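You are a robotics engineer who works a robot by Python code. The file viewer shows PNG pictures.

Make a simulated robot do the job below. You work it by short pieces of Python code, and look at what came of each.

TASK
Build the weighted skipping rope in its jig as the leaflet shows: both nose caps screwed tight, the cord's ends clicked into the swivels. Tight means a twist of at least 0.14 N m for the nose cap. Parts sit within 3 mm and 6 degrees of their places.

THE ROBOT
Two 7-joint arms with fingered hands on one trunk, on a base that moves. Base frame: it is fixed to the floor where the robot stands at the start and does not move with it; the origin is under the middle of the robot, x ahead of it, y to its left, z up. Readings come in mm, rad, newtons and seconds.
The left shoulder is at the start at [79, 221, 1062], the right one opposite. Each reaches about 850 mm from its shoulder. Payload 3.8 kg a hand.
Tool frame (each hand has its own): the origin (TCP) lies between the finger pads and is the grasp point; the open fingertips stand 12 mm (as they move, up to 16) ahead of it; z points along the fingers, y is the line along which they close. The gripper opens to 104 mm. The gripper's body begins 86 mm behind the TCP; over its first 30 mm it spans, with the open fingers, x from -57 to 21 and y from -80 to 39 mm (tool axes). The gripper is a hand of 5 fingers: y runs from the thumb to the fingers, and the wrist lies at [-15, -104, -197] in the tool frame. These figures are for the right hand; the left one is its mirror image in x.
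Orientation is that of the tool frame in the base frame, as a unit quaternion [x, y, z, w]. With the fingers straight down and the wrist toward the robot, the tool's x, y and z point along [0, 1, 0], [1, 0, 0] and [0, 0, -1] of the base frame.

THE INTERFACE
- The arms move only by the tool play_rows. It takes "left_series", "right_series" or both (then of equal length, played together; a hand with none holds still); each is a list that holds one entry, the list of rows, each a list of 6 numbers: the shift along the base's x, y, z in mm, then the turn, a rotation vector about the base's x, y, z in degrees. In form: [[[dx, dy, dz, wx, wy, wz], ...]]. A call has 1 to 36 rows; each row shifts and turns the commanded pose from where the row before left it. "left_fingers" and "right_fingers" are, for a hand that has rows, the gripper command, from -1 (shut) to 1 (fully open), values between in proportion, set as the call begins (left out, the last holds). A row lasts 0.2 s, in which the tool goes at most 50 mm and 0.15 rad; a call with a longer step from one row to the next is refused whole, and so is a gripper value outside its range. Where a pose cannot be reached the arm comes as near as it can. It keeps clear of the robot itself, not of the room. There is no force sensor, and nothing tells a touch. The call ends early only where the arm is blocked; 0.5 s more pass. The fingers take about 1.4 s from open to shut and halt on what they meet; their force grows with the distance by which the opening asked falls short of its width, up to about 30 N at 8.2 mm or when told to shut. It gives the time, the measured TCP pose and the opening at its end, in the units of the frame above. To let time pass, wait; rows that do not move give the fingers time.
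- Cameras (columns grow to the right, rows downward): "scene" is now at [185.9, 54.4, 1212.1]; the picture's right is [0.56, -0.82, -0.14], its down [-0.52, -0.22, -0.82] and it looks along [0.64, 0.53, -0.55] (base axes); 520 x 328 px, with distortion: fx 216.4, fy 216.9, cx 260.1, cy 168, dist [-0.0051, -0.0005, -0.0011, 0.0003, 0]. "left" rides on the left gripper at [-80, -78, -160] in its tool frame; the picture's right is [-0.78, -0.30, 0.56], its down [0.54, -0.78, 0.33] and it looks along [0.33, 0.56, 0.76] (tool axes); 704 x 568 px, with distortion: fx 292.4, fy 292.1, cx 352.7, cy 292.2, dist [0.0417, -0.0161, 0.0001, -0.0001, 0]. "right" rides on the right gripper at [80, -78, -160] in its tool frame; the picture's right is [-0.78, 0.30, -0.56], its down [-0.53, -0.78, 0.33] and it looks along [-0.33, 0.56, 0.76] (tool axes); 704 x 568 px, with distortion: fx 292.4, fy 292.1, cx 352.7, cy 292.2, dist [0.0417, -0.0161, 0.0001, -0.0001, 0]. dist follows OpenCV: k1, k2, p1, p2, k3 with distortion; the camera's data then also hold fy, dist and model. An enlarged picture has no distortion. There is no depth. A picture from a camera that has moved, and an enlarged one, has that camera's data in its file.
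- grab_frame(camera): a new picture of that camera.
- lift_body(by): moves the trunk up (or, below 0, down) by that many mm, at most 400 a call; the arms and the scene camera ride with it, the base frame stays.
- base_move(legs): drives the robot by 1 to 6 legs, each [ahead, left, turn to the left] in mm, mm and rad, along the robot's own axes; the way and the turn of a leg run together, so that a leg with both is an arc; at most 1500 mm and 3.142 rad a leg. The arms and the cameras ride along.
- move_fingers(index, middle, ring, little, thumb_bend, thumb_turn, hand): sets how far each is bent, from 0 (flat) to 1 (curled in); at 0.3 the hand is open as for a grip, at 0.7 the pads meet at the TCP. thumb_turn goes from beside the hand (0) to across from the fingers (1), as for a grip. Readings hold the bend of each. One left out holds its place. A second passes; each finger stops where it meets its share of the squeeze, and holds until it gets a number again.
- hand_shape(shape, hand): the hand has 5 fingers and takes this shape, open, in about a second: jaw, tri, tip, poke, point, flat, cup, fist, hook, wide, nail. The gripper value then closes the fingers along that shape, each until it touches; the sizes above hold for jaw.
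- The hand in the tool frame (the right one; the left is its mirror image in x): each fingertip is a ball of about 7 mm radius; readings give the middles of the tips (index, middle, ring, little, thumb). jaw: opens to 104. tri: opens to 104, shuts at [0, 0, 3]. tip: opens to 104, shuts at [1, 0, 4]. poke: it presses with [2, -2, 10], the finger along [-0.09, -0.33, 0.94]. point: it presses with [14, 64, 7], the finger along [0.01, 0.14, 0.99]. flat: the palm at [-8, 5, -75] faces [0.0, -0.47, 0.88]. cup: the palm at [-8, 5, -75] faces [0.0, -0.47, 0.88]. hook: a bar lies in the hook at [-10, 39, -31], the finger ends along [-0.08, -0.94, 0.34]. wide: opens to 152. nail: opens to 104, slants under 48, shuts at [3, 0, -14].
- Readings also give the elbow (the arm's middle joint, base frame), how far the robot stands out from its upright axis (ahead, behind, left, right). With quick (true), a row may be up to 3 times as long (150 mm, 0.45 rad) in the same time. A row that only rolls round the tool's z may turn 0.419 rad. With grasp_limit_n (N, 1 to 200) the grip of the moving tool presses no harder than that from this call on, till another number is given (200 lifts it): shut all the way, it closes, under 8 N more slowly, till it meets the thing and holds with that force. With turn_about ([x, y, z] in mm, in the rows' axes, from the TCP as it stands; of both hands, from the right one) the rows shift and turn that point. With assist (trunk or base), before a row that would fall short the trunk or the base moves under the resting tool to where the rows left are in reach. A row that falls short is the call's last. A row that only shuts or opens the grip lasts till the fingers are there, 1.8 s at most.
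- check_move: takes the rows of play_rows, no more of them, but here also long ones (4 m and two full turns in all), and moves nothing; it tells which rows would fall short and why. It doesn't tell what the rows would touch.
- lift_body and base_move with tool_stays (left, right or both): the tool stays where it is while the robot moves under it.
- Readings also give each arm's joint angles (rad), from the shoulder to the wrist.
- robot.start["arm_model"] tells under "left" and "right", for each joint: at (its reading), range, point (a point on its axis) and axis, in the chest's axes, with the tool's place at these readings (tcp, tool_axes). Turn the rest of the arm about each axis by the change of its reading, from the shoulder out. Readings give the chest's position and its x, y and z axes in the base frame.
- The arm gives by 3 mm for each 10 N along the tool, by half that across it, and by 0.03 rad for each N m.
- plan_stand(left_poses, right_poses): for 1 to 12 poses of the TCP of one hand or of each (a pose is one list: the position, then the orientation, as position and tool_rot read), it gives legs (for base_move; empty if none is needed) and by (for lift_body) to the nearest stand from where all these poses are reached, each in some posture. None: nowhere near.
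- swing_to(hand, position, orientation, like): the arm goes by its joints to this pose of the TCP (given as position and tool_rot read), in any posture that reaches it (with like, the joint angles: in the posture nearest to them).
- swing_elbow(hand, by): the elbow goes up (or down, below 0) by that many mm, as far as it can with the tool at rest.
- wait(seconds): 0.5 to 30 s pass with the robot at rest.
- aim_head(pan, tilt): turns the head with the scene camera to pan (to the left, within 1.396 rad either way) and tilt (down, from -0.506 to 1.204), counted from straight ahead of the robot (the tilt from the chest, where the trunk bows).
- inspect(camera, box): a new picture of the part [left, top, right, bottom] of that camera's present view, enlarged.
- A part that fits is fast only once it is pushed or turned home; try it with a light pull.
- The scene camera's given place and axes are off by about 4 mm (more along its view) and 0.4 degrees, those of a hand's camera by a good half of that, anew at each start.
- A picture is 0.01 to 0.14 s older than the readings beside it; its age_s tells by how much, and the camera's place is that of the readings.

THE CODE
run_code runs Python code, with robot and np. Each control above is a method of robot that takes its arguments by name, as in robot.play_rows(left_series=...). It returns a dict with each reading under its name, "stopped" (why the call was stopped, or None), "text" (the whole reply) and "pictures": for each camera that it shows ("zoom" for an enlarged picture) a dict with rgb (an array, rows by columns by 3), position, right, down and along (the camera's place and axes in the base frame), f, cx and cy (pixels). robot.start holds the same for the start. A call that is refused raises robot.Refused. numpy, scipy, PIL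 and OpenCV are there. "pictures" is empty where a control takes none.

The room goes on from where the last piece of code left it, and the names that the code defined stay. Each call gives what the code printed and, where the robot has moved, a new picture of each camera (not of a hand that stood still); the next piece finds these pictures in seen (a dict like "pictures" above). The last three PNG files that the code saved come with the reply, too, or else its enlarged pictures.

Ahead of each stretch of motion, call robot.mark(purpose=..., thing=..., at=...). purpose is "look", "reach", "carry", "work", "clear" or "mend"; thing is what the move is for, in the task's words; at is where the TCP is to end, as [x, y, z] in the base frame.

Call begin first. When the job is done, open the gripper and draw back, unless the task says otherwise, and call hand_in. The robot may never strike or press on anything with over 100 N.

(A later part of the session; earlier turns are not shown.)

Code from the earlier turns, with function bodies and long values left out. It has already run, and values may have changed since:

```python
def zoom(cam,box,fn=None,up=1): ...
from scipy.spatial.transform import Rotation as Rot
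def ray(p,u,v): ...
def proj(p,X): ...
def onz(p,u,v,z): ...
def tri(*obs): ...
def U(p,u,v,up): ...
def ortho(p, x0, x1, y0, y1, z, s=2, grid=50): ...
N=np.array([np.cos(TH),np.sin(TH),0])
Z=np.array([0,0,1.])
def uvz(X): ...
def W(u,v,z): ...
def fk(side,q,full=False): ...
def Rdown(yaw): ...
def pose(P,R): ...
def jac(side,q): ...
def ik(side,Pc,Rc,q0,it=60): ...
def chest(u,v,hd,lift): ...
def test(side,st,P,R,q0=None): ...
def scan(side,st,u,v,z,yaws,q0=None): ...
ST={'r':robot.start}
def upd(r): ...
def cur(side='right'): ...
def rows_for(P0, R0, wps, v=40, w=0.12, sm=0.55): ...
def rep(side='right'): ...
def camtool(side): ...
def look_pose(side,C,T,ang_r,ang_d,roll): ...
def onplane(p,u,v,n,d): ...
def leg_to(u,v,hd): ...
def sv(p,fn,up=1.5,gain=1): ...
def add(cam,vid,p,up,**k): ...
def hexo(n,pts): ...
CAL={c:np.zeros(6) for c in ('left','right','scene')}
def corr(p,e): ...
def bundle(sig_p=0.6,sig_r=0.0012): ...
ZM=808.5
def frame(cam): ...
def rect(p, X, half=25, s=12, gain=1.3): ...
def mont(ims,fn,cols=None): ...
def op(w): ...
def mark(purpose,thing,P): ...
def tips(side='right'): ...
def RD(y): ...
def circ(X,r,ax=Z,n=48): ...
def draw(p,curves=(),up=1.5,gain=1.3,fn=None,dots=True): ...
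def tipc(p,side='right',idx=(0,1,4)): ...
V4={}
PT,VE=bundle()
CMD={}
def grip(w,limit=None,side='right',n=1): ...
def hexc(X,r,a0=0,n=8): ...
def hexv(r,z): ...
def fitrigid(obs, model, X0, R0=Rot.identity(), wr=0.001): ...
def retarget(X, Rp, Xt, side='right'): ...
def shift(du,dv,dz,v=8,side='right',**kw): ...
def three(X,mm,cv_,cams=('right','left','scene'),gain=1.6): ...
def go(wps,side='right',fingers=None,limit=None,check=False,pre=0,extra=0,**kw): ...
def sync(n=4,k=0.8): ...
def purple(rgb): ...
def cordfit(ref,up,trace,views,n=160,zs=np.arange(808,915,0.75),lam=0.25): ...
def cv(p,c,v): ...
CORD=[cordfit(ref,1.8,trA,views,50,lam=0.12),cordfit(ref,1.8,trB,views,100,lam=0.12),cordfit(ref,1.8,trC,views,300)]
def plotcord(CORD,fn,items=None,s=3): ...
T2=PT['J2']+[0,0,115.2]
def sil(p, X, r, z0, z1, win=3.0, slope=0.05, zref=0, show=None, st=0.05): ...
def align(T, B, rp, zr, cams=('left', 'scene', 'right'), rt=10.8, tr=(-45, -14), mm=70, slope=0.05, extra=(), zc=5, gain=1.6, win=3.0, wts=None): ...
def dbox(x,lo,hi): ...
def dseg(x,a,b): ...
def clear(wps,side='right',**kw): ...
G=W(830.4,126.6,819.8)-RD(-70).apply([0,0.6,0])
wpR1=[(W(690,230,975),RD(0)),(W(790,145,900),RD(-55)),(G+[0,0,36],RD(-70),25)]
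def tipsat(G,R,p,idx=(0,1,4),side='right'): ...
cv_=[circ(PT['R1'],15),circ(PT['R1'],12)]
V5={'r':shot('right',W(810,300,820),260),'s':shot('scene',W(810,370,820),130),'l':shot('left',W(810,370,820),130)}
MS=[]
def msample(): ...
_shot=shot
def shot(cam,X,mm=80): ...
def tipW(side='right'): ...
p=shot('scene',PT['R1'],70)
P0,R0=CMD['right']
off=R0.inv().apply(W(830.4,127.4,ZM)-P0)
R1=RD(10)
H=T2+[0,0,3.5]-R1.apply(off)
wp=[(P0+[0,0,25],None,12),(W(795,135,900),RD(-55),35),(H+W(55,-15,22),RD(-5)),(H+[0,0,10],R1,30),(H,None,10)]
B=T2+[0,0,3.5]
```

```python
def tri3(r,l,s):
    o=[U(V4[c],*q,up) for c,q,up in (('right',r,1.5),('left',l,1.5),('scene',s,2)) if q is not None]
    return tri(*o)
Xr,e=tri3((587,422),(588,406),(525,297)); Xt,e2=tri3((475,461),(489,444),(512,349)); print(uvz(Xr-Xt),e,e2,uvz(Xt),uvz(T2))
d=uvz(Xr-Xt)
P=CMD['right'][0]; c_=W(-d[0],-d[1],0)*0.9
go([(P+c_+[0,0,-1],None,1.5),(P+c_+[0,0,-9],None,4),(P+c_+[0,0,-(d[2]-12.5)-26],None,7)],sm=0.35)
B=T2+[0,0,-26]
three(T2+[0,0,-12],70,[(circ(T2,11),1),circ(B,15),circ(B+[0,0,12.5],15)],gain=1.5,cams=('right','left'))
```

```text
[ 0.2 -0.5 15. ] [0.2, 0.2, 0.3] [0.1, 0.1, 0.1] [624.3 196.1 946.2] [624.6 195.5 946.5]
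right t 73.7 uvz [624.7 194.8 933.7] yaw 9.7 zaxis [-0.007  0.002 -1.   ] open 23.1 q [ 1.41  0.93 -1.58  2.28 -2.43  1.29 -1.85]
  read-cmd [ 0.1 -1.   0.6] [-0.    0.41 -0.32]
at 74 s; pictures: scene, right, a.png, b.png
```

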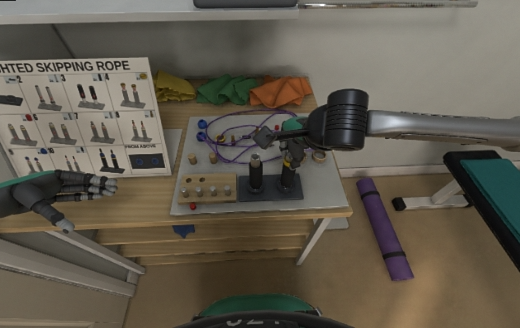

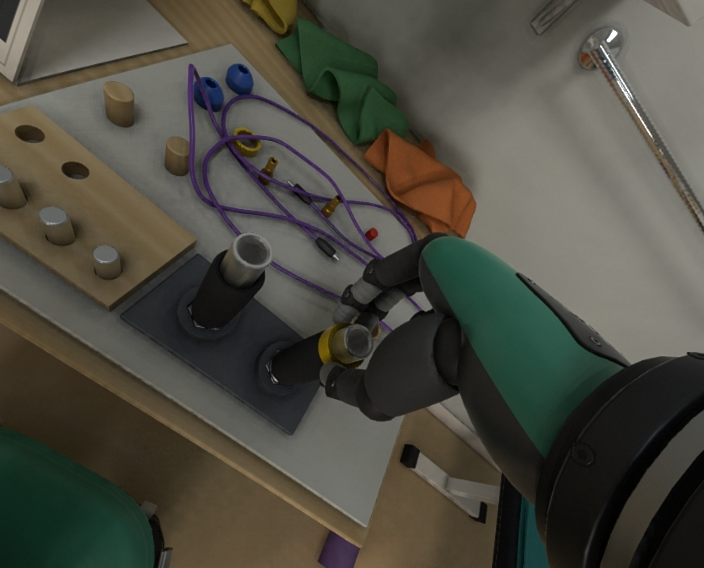

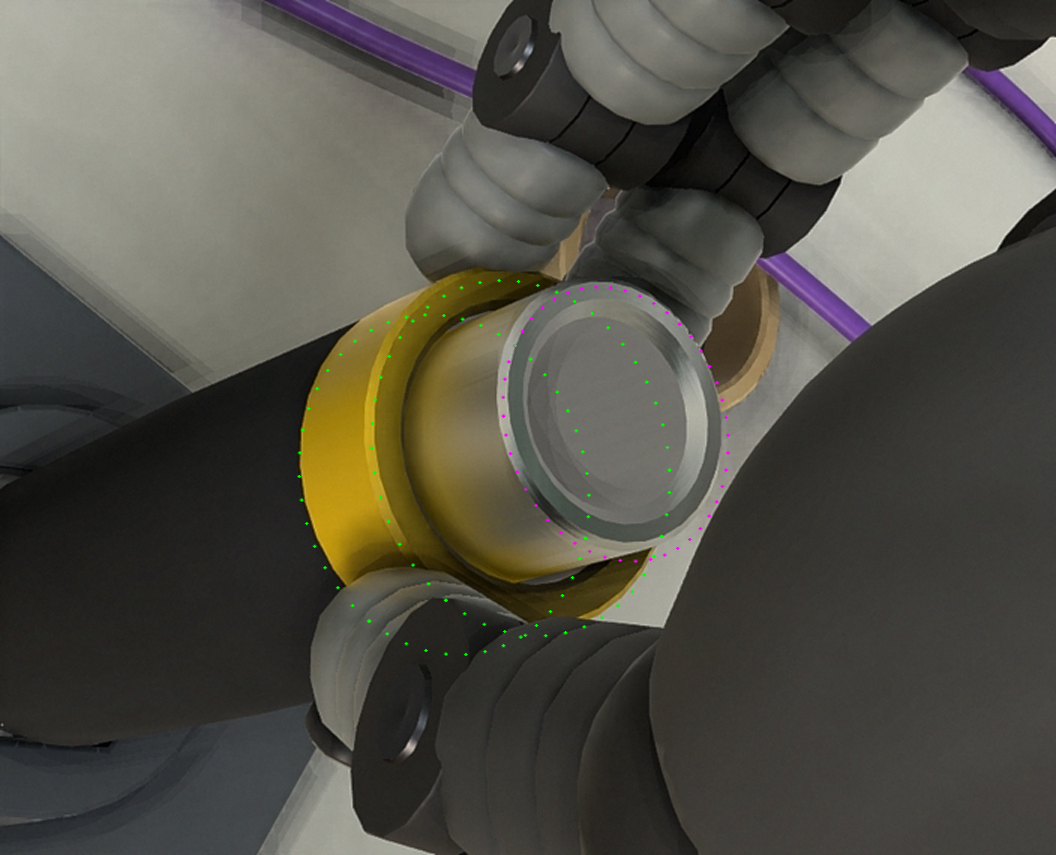

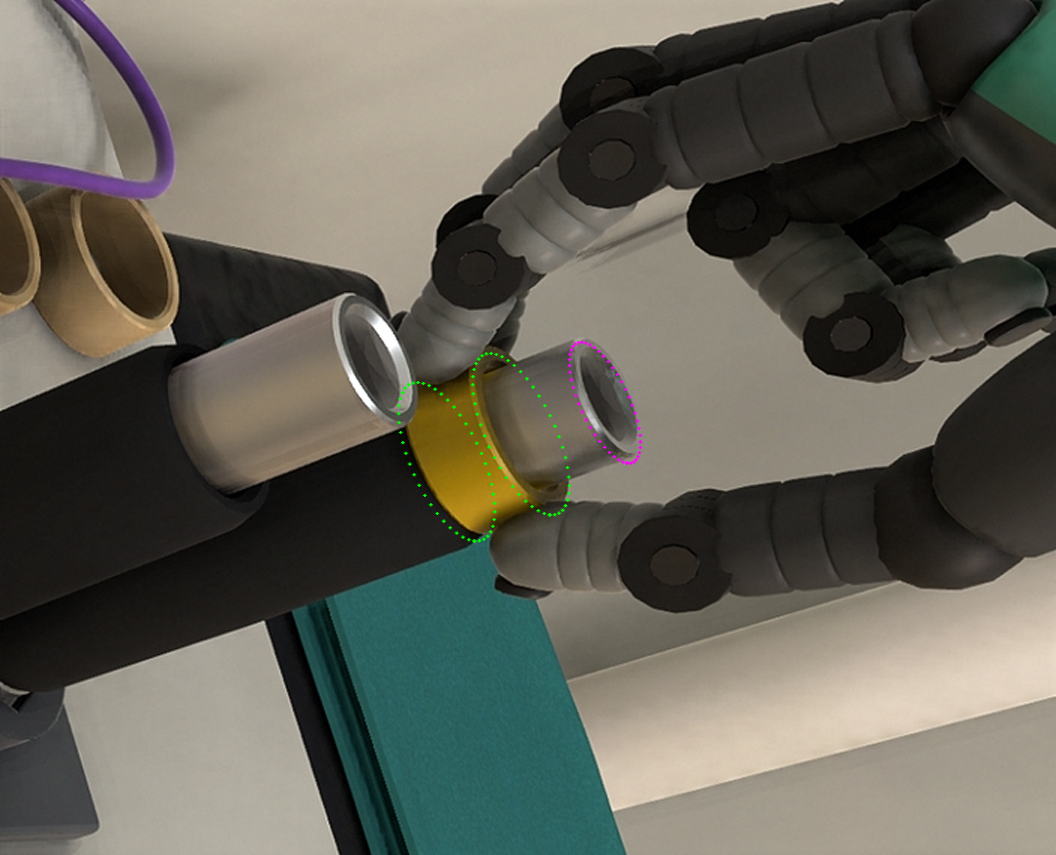

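```python
T2=W(624.3,196.0,946.3); T1=W(624.4,275.7,946.4)
P=CMD['right'][0]
mark('clear','yellow ring',P+[0,0,40])
go([(P+[0,0,40],None,22)],fingers=op(38),pre=2); sync(); msample()
V6={'r':shot('right',W(800,370,820),190),'l':shot('left',W(800,380,820),140)}
draw(V6['r'],[(circ(PT['R2'],15),1)],1.8,1.4,fn='a.png'); draw(V5['s'],[(circ(PT['R2'],15),1)],2,1.4,fn='b.png')
p=shot('left',T2+[0,0,-15],70); draw(p,[circ(T2+[0,0,-26],15),circ(T2+[0,0,-13.5],15)],1.5,1.5,fn='c.png');
```

```text
right t 76.2 uvz [625.8 195.6 971.5] yaw 9.7 zaxis [-0.007  0.002 -1.   ] open 37.7 q [ 1.48  0.94 -1.51  2.31 -2.31  1.35 -1.88]
  read-cmd [ 1.3 -0.1 -1.6] [-0.    0.41 -0.32]
sync [ 0.3 -0.2 -0. ] [ 0.03  0.21 -0.17]
at 76 s; pictures: scene, right, a.png, b.png, c.png
```

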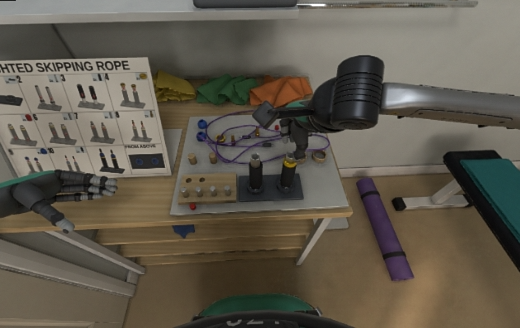

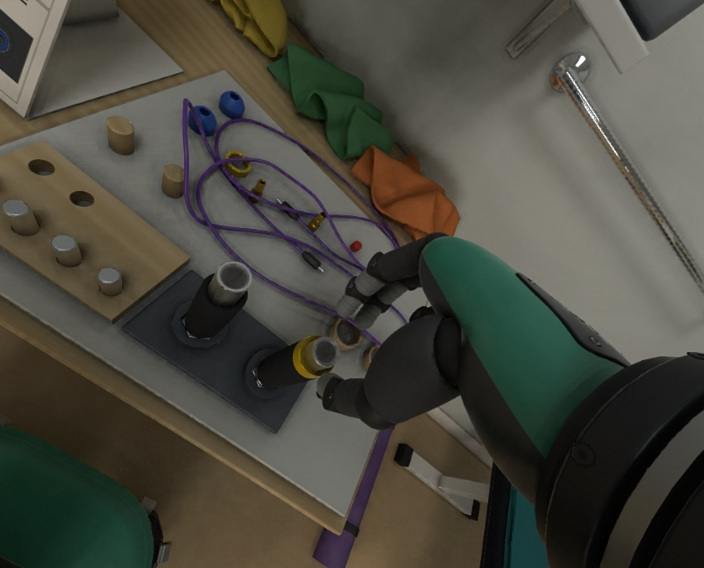

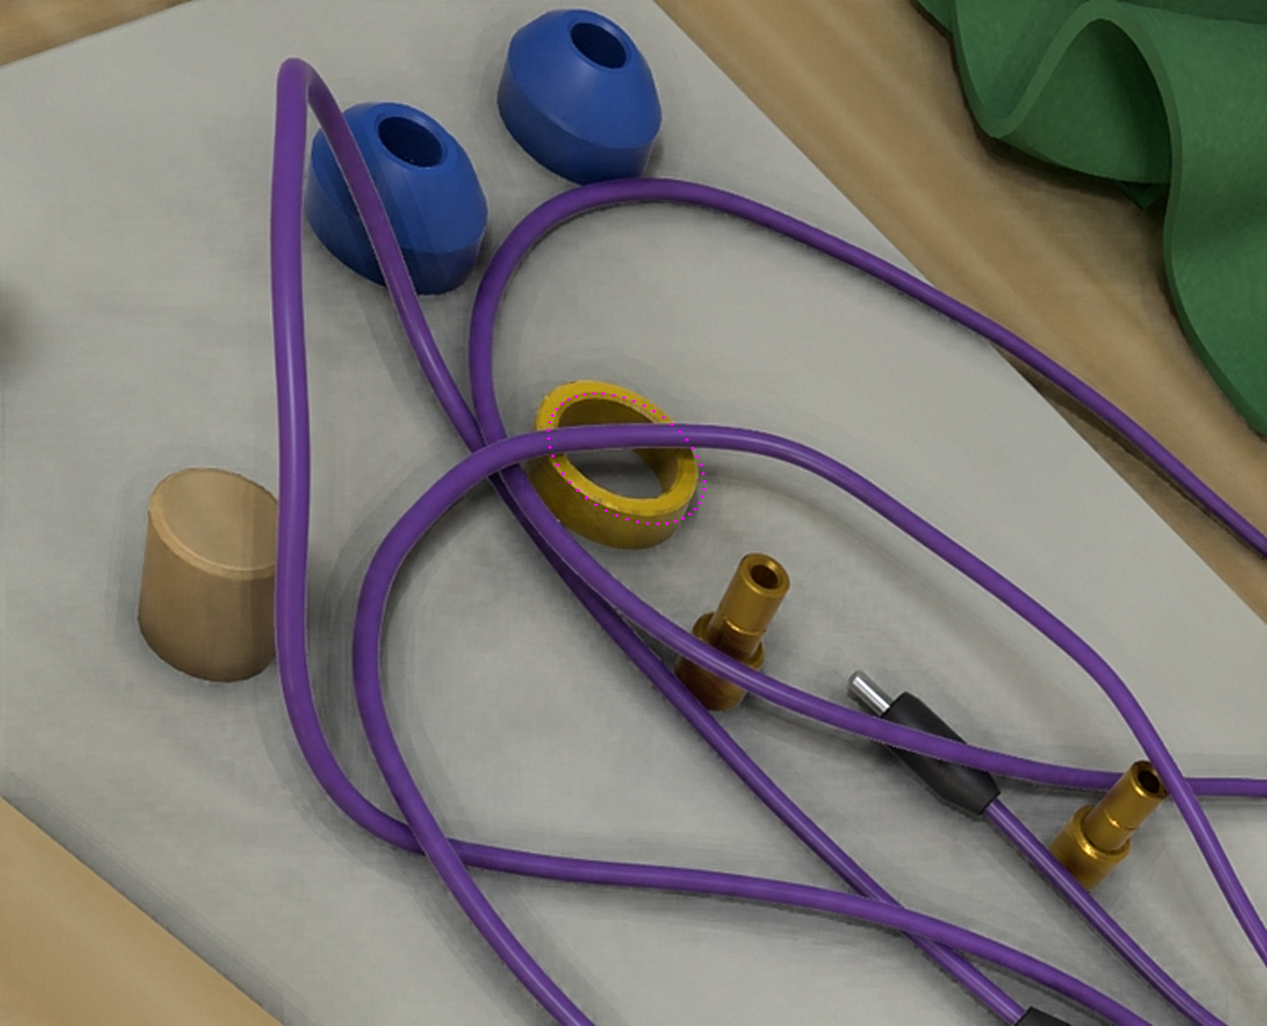

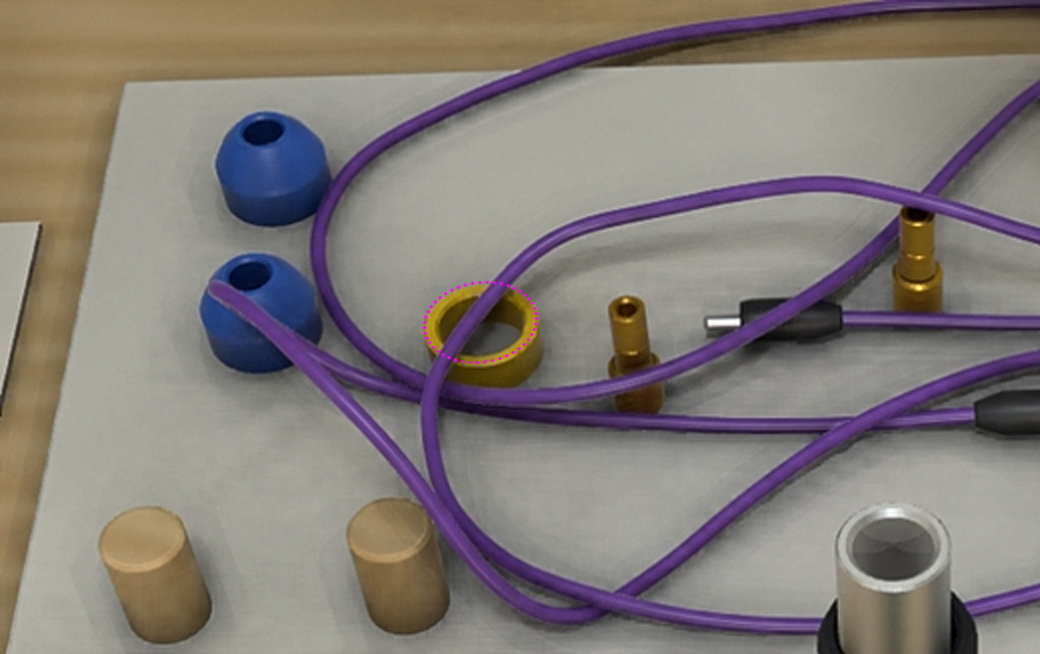

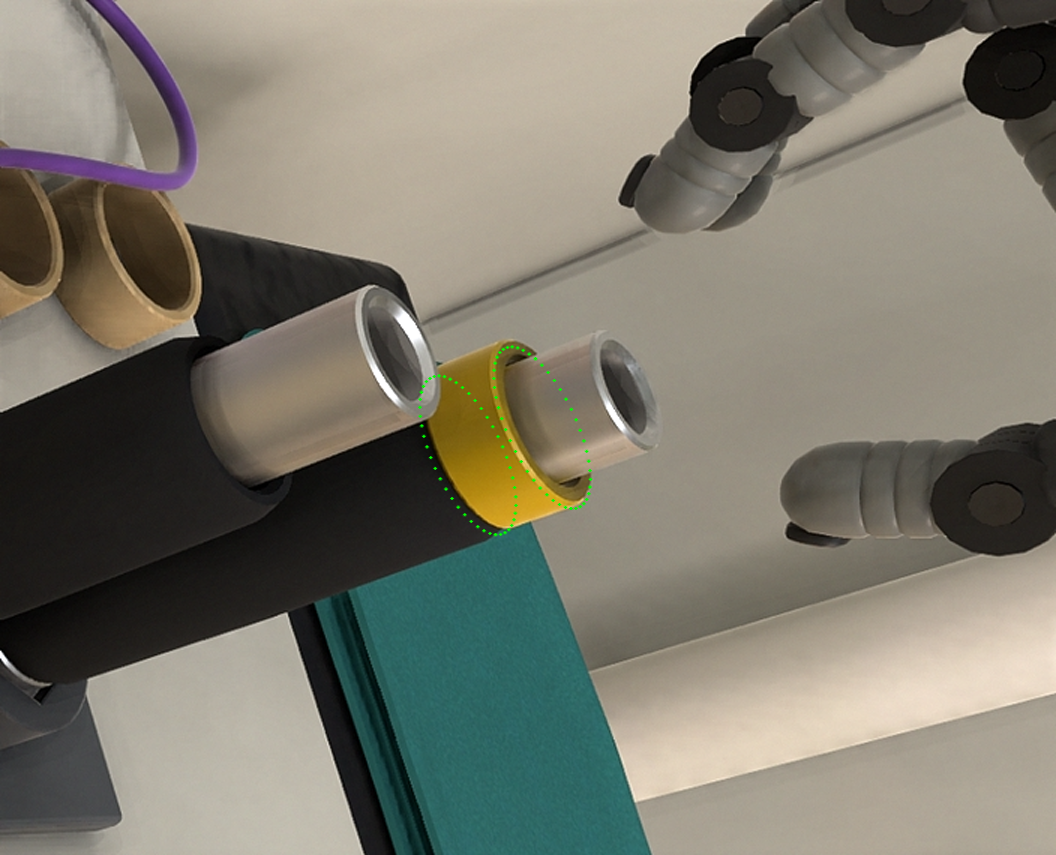

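```python
c2=W(809.8,380.6,ZM); YW=5
def thumb_to(X,R,y=-13.0,z=2.8): return X-R.apply([0,y,z])
A0=thumb_to(c2+W(3.8,5.4,17),RD(YW)); A1=thumb_to(W(843,396.5,ZM+17),RD(YW))
wpA=[(W(720,300,985),RD(8)),(A0+W(-8,-8,85),RD(YW)),(A0+[0,0,22],None,25)]
clear(wpA+[(A0,None),(A1,None)]); go(wpA+[(A0,None,8),(A1,None,8),(A1+[0,0,15],None),(W(837,393,835),RD(-5)),(W(837,393,820),None)],check=True)
```

```text
clearance {'shelf': 83, 'tray': 109, 'leaflet': 16, 'handles': 44, 'other': 162, 'mat': 43}
20 rows: every row is in reach
at 76 s; pictures: scene
```

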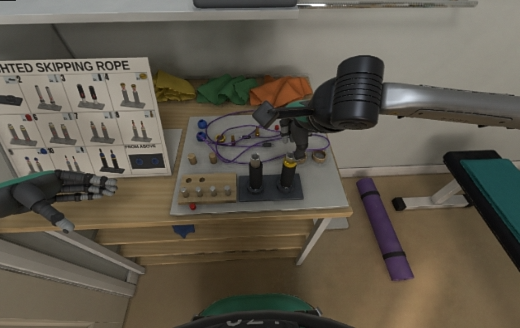

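```python
YW=12
A0=thumb_to(c2+W(3.8,5.4,17),RD(YW)); A1=thumb_to(W(847,400,ZM+17),RD(YW))
wpA=[(W(720,300,985),RD(10)),(A0+W(-8,-8,85),RD(YW)),(A0+[0,0,16],None,22)]
clear(wpA+[(A0,None),(A1,None)]); go(wpA+[(A0,None,8),(A1,None,8)],check=True)
mark('reach','yellow ring under the cord',A0)
go(wpA,fingers=op(12)); tips(); msample()
cv_=[circ(c2+[0,0,12.5],15),circ(c2+[0,0,12.5],12)]
for c,fn in zip(('right','left','scene'),'abc'):
    p=shot(c,c2+[0,0,18],80); V4[c]=p; draw(p,cv_+tipc(p)+tipsat(A0,RD(YW),p,(4,)),1.5 if c!='scene' else 2,1.4,fn=fn+'.png')
```

```text
clearance {'shelf': 83, 'tray': 108, 'leaflet': 23, 'handles': 44, 'other': 161, 'mat': 43}
19 rows: right hand would fall short: row 18 (row 18: joint 2 at its end (1 is at the shoulder); short by 7.0 mm and 0.0 rad; the last pose is in reach with the trunk moved by -150.0 mm; with assist the robot looks for a place from which the rows are in reach)
right fingertips at the last pose, as now bent (base frame): [[767.0, 604.0, 824.0], [775.0, 589.0, 824.0], [751.0, 560.0, 883.0], [754.0, 550.0, 890.0], [722.0, 574.0, 824.0]]
right t 79.0 uvz [827.8 387.6 844. ] yaw 12.2 zaxis [ 0.001 -0.001 -1.   ] open 10.5 q [ 1.35 -0.07 -1.6   0.83 -2.31  0.91 -2.2 ]
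  read-cmd [ 1.5 -1.1 -0.3] [-0.06 -0.1   0.16]
tri 10.5 [[8.6, 13.5, 4.2], [-8.7, 12.7, 3.6], [-25.2, -7.0, -56.3], [-36.8, -8.0, -61.6], [-0.1, -13.7, 3.2]] [0.65, 0.66, 0.95, 0.96, 0.66, 1.0]
at 79 s; pictures: scene, right, a.png, b.png, c.png
```

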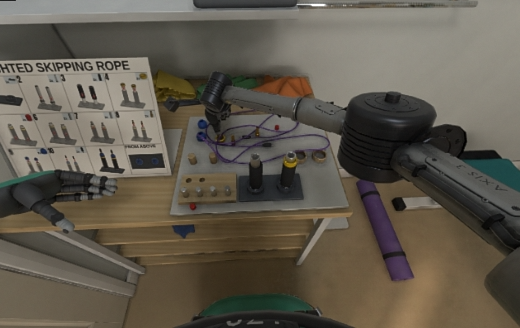

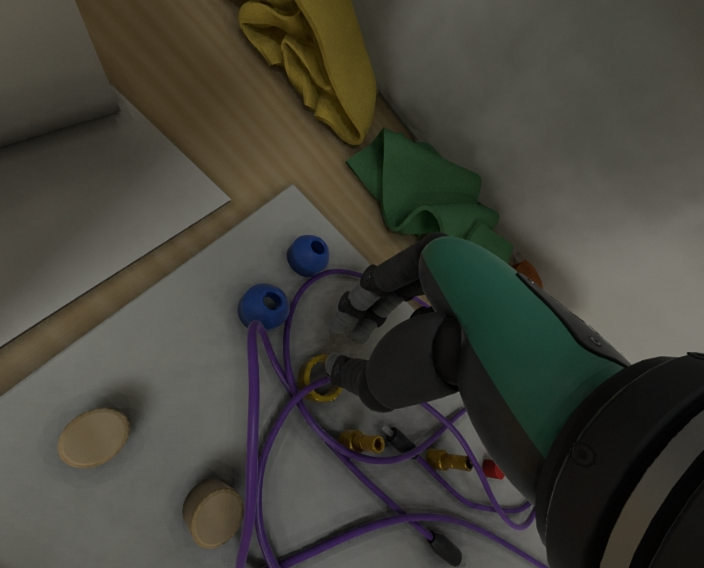

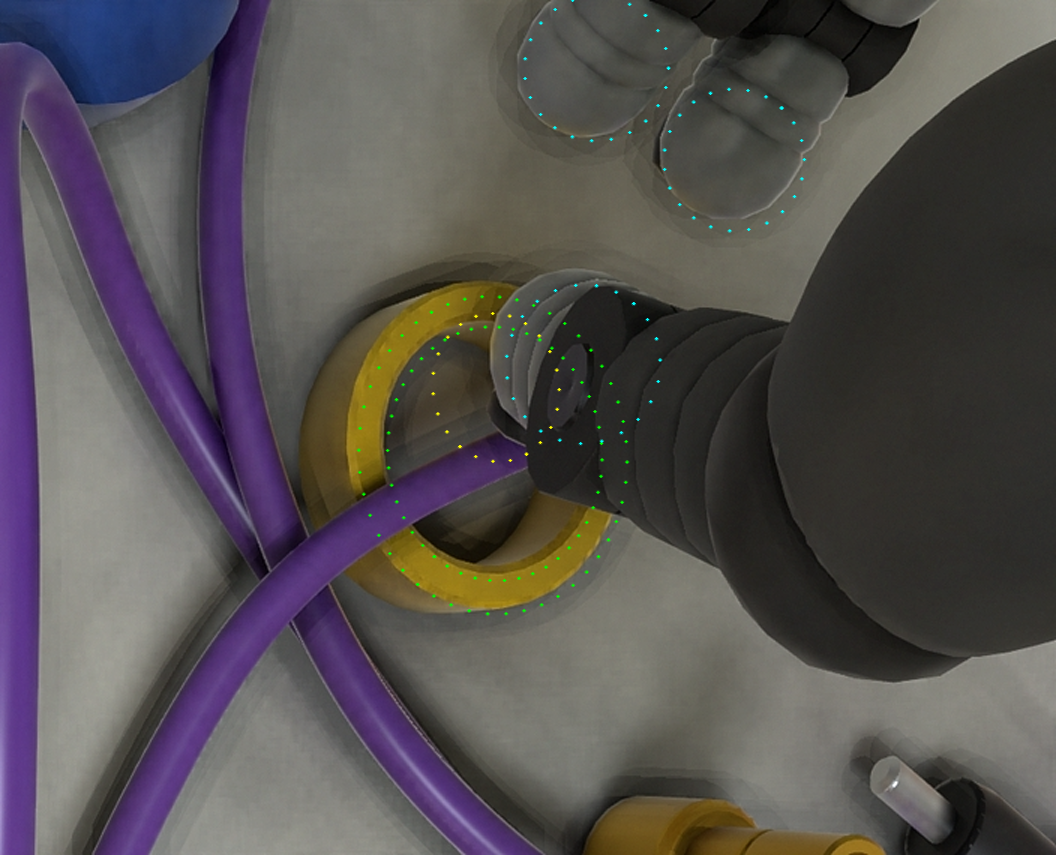

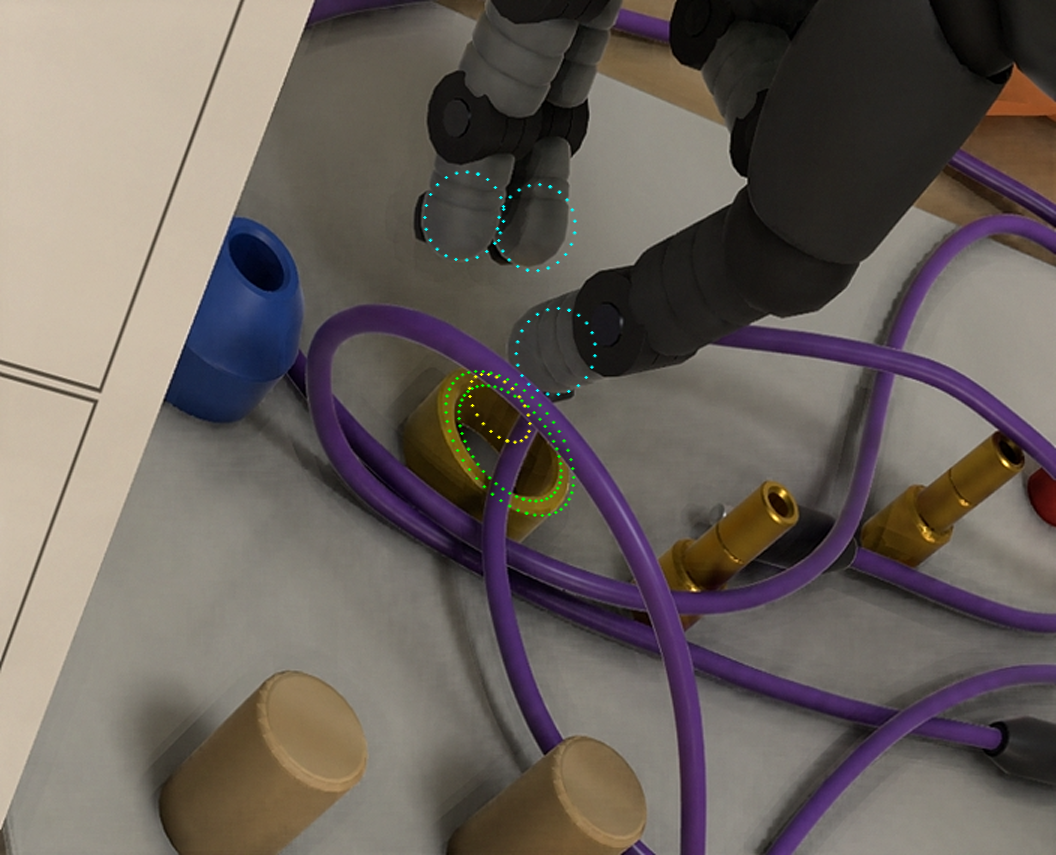

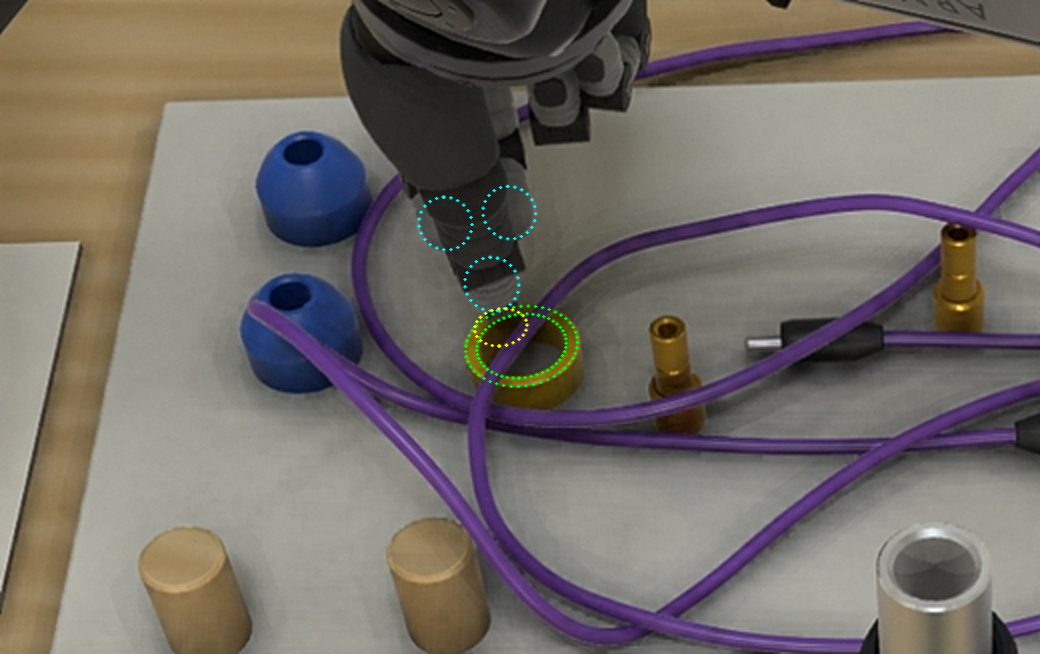

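```python
def pol(r_,a,z): return W(r_*np.cos(np.radians(a)),r_*np.sin(np.radians(a)),z)
tt=lambda X,R: thumb_to(X,R,-13.3,3.0)
R0=RD(YW)
mark('work','yellow ring under the cord',tt(c2+pol(6,48,17),R0))
go([(tt(c2+pol(14,45,22),R0),None,8),(tt(c2+pol(7,48,20.3),R0),None,4),(tt(c2+pol(5.8,48,17.3),R0),None,3)],sm=0.35); tips()
for c,fn in zip(('right','left','scene'),'abc'):
    p=shot(c,c2+[0,0,18],80); V4[c]=p; draw(p,cv_+tipc(p),1.5 if c!='scene' else 2,1.5,fn=fn+'.png')
```

```text
right t 80.5 uvz [828.1 386.5 828.5] yaw 12.2 zaxis [ 0.001 -0.001 -1.   ] open 10.5 q [ 1.32 -0.09 -1.61  0.78 -2.32  0.87 -2.21]
  read-cmd [ 1.4 -1.1 -0.3] [-0.06 -0.1   0.16]
tri 10.5 [[8.6, 13.5, 4.2], [-8.7, 12.7, 3.6], [-25.2, -7.0, -56.3], [-36.8, -8.0, -61.6], [-0.1, -13.7, 3.2]] [0.65, 0.66, 0.95, 0.96, 0.66, 1.0]
at 81 s; pictures: scene, right, a.png, b.png, c.png
```

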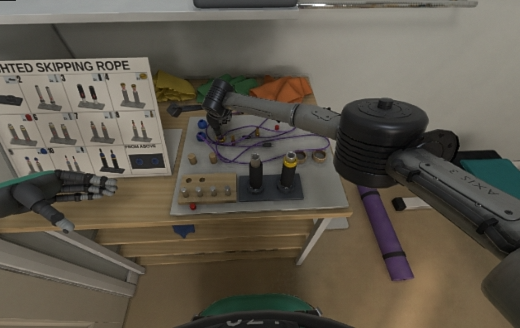

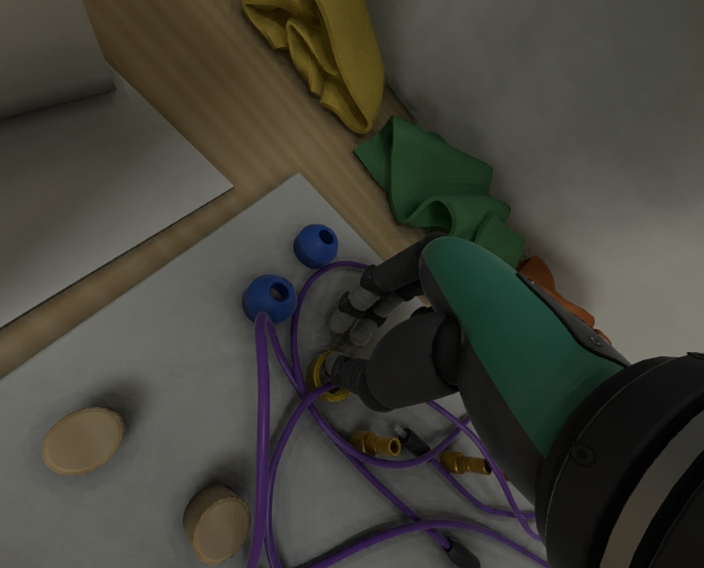

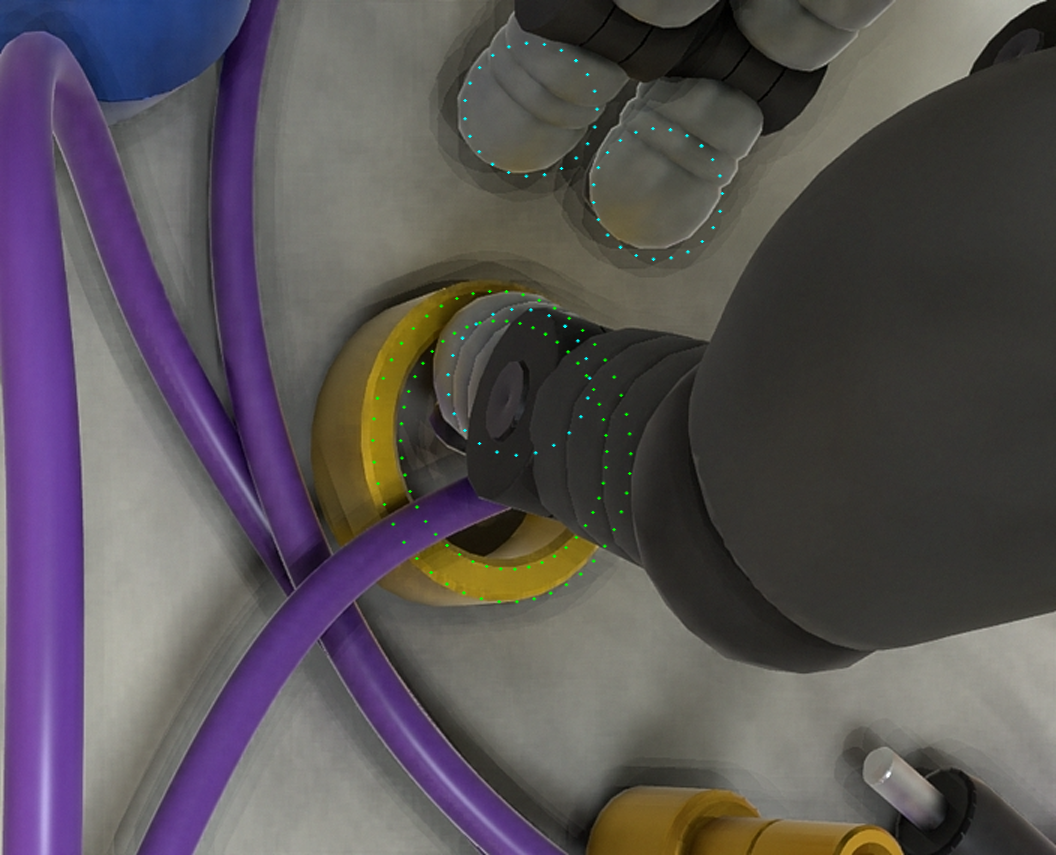

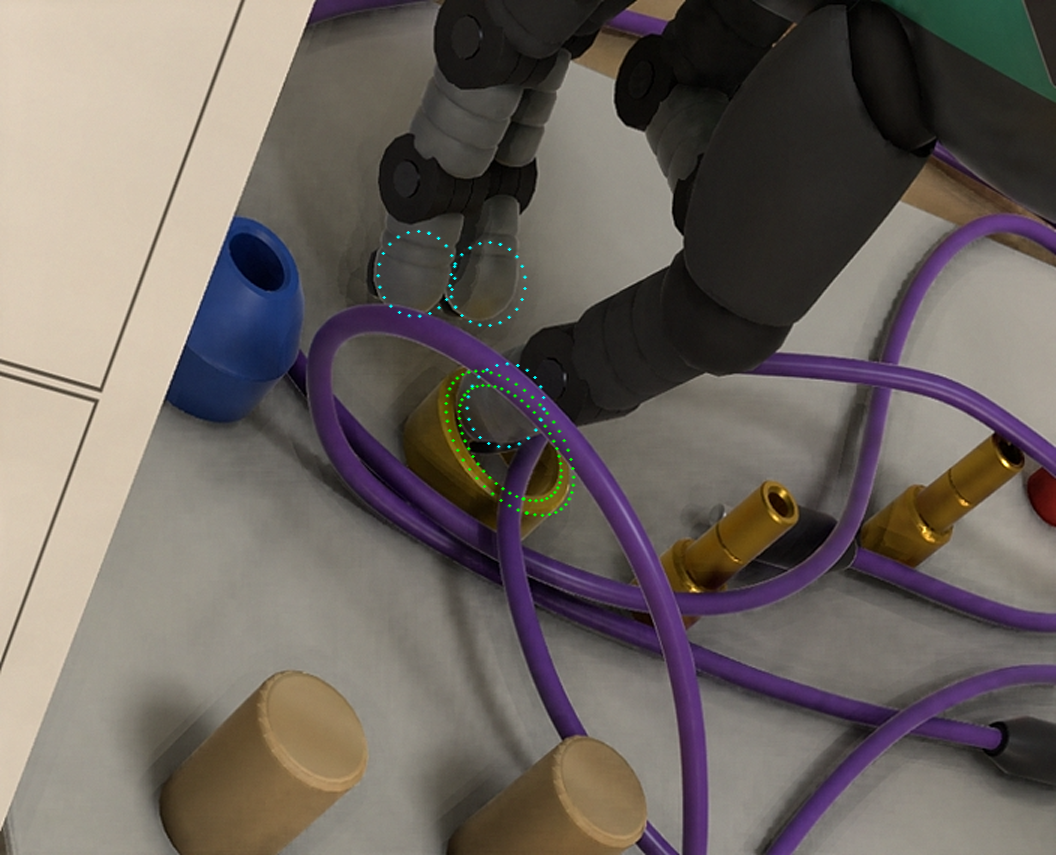

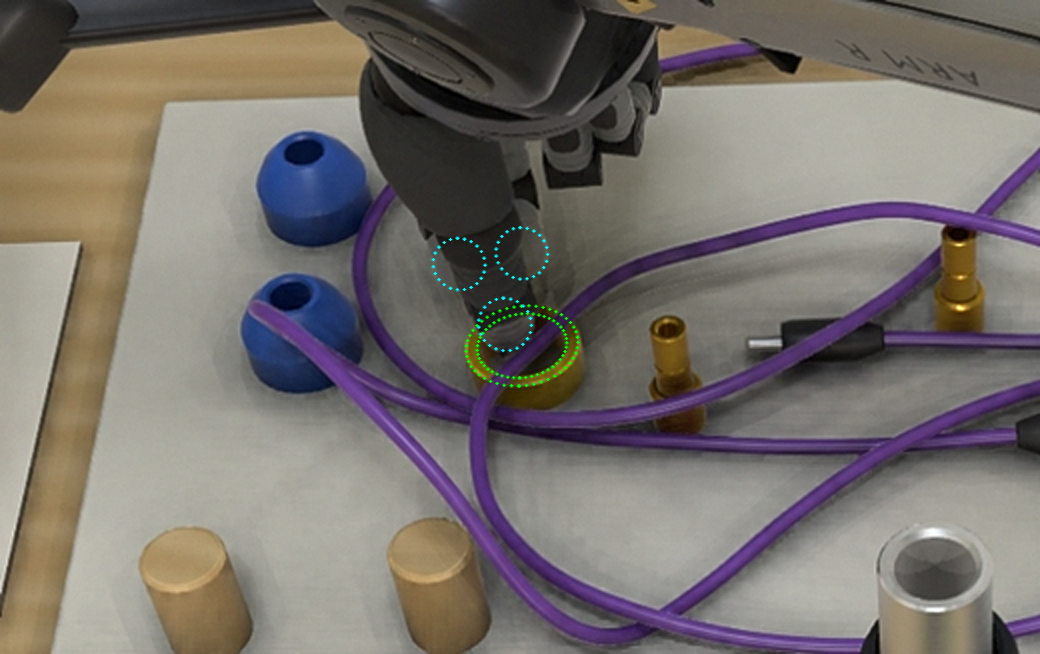

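```python
def tilt(R,deg): return R*Rot.from_euler('x',-deg,degrees=True)   # fingers forward
R1=tilt(RD(YW),6); print(R1.apply([0,0,1])@N)
E=W(845.5,398.5,ZM+16.5)
wp=[(tt(c2+pol(7,42,16.5),R0),None,3),(tt(E,R1),R1,7),(tt(E+W(-1,-0.4,0),R1),None,3),(tt(E+W(-3,-1,16),R1),None,10)]
clear(wp); go(wp,check=True,sm=0.35)
```

```text
0.102244265553647
clearance {'shelf': 104, 'tray': 126, 'leaflet': 33, 'handles': 73, 'other': 156, 'mat': 43}
8 rows: every row is in reach
at 81 s; pictures: scene
```

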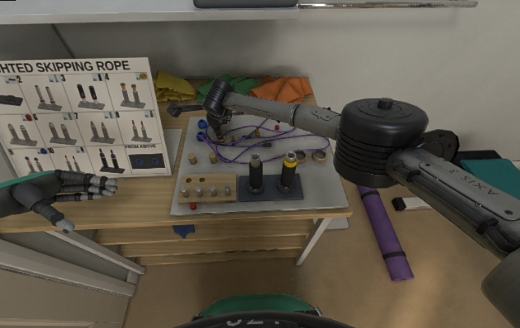

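```python
go(wp,sm=0.35); msample()
c3=W(839.5,395.5,ZM); cv_=[circ(c3+[0,0,12.5],15),circ(c3+[0,0,12.5],12)]
for c,fn in zip(('right','left','scene'),'abc'):
    p=shot(c,c3+W(-10,-10,15),100); V4[c]=p; draw(p,cv_+tipc(p),1.5 if c!='scene' else 2,1.5,fn=fn+'.png')
```

```text
right t 82.5 uvz [855.3 398.6 843.2] yaw 12.1 zaxis [ 0.103  0.026 -0.994] open 10.5 q [ 1.34 -0.16 -1.63  0.66 -2.37  0.78 -2.18]
  read-cmd [ 0.2 -1.6 -2.2] [ 0.24 -0.01  0.11]
at 82 s; pictures: scene, right, a.png, b.png, c.png
```

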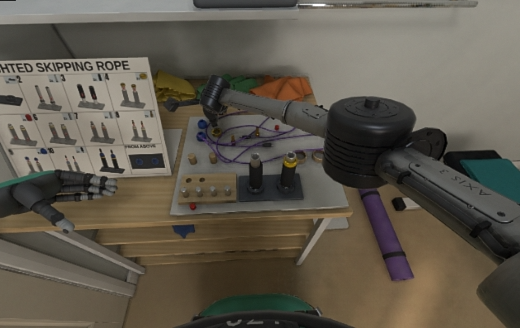

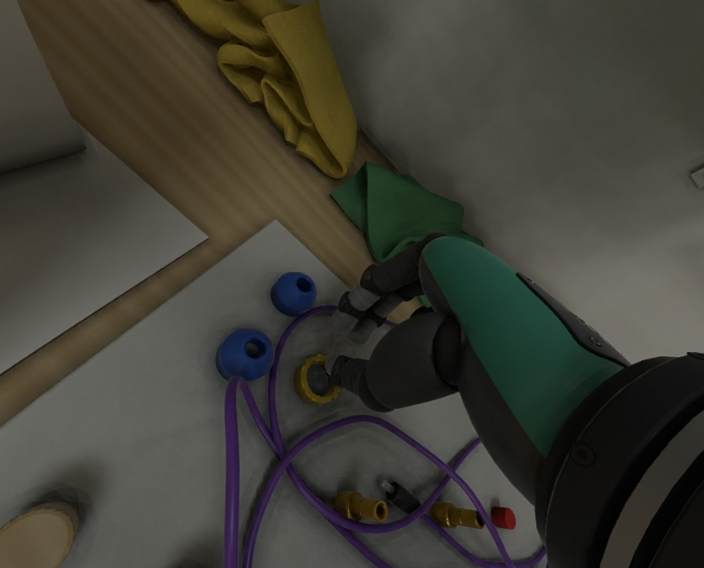

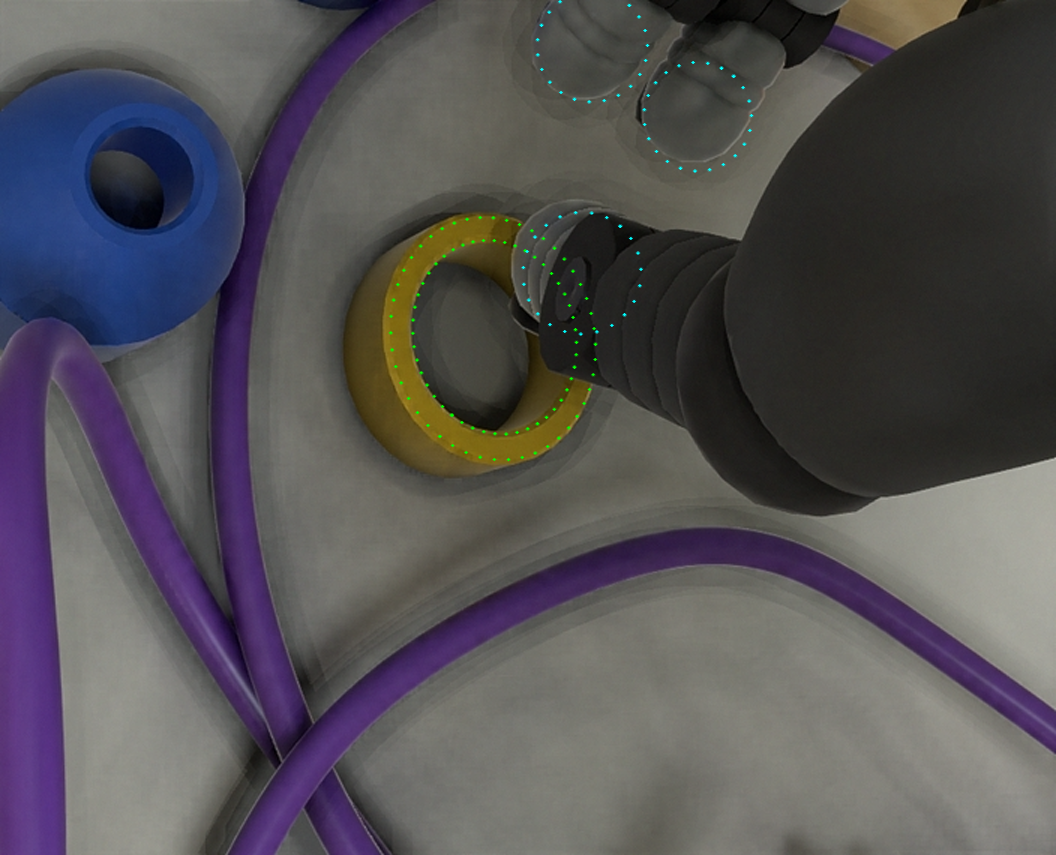

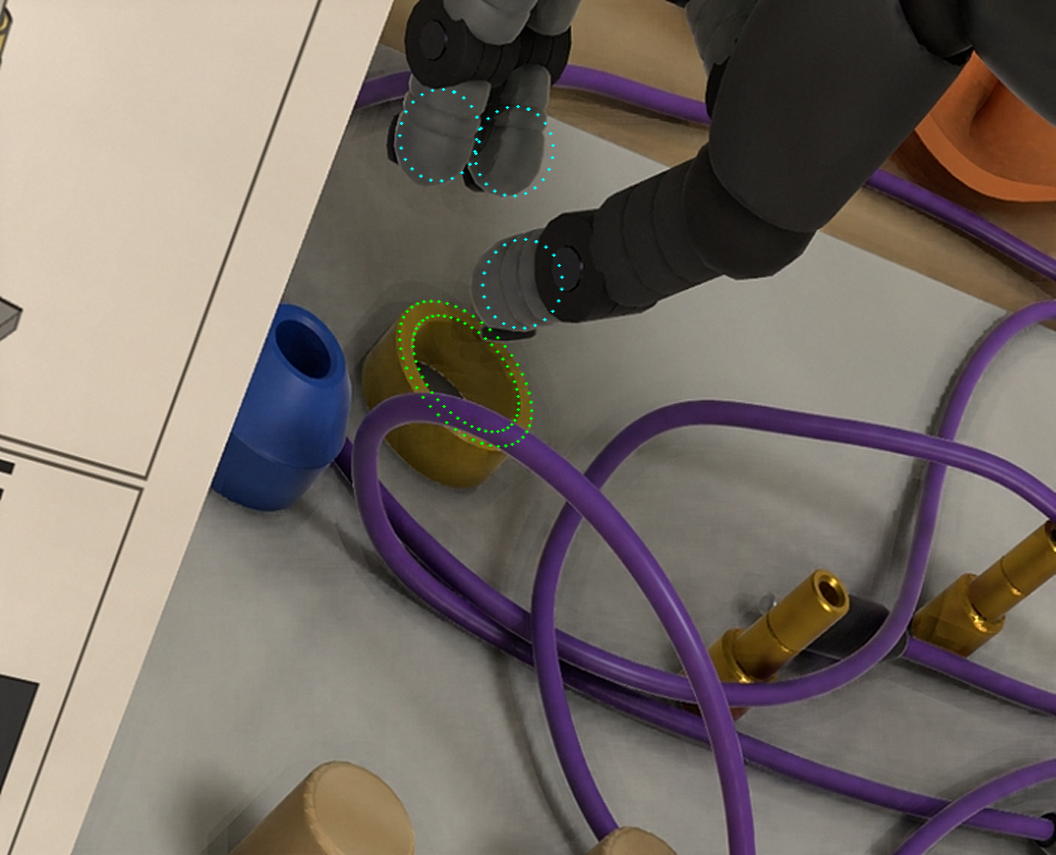

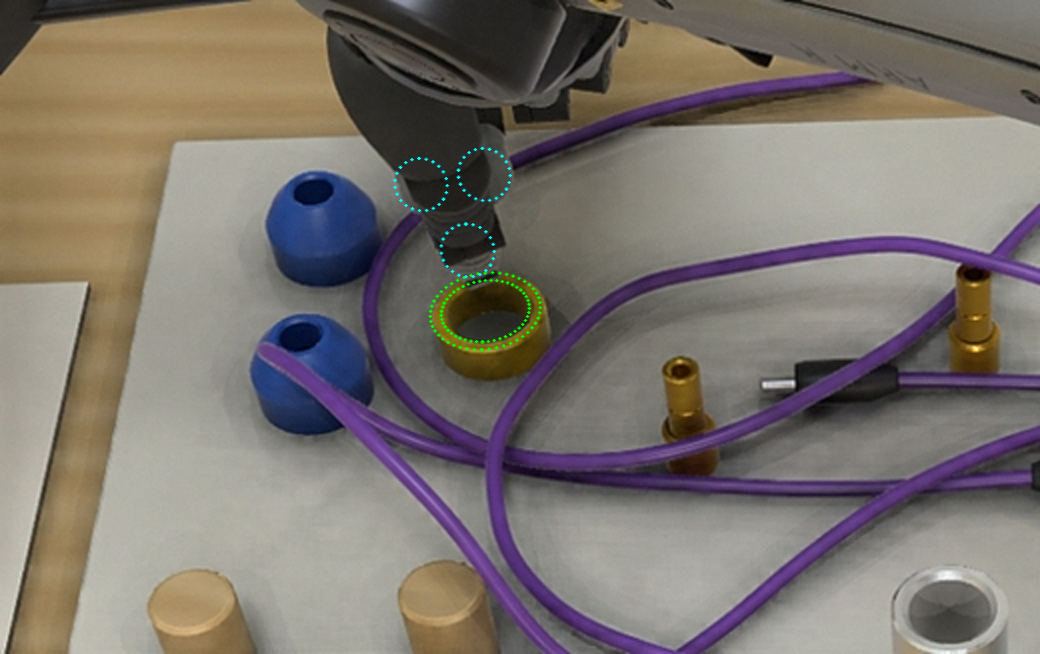

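```python
R0=RD(9); G=c3+[0,0,11.6]-R0.apply([0,0.3,0])
wp=[(G+[0,0,22],R0,10),(G,None,9)]
clear(wp); mark('reach','yellow ring',G)
go(wp,fingers=op(37)); grip(20)
for c,fn in zip(('right','left'),'ab'):
    p=shot(c,c3+W(-5,-5,12),80); V4[c]=p; draw(p,cv_+tipc(p),1.5,1.5,fn=fn+'.png')
```

```text
clearance {'shelf': 101, 'tray': 122, 'leaflet': 30, 'handles': 83, 'other': 158, 'mat': 35}
right t 84.0 uvz [838.4 396.6 821.8] yaw 9.0 zaxis [ 0.003 -0.    -1.   ] open 36.2 q [ 1.31 -0.24 -1.61  0.52 -2.29  0.83 -2.25]
  read-cmd [-0.8  1.1  1.7] [ 0.03 -0.16  0.02]
right t 84.8 uvz [838.9 397.3 822.1] yaw 9.2 zaxis [ 0.  0. -1.] open 22.7 q [ 1.31 -0.24 -1.61  0.52 -2.28  0.83 -2.26]
tri 22.7 [[9.3, 16.5, 3.9], [-9.6, 18.5, 4.0], [-25.2, -7.0, -56.3], [-36.8, -8.0, -61.6], [-0.6, -24.3, 4.2]] [0.62, 0.61, 0.95, 0.96, 0.6, 1.0]
at 85 s; pictures: scene, right, a.png, b.png
```

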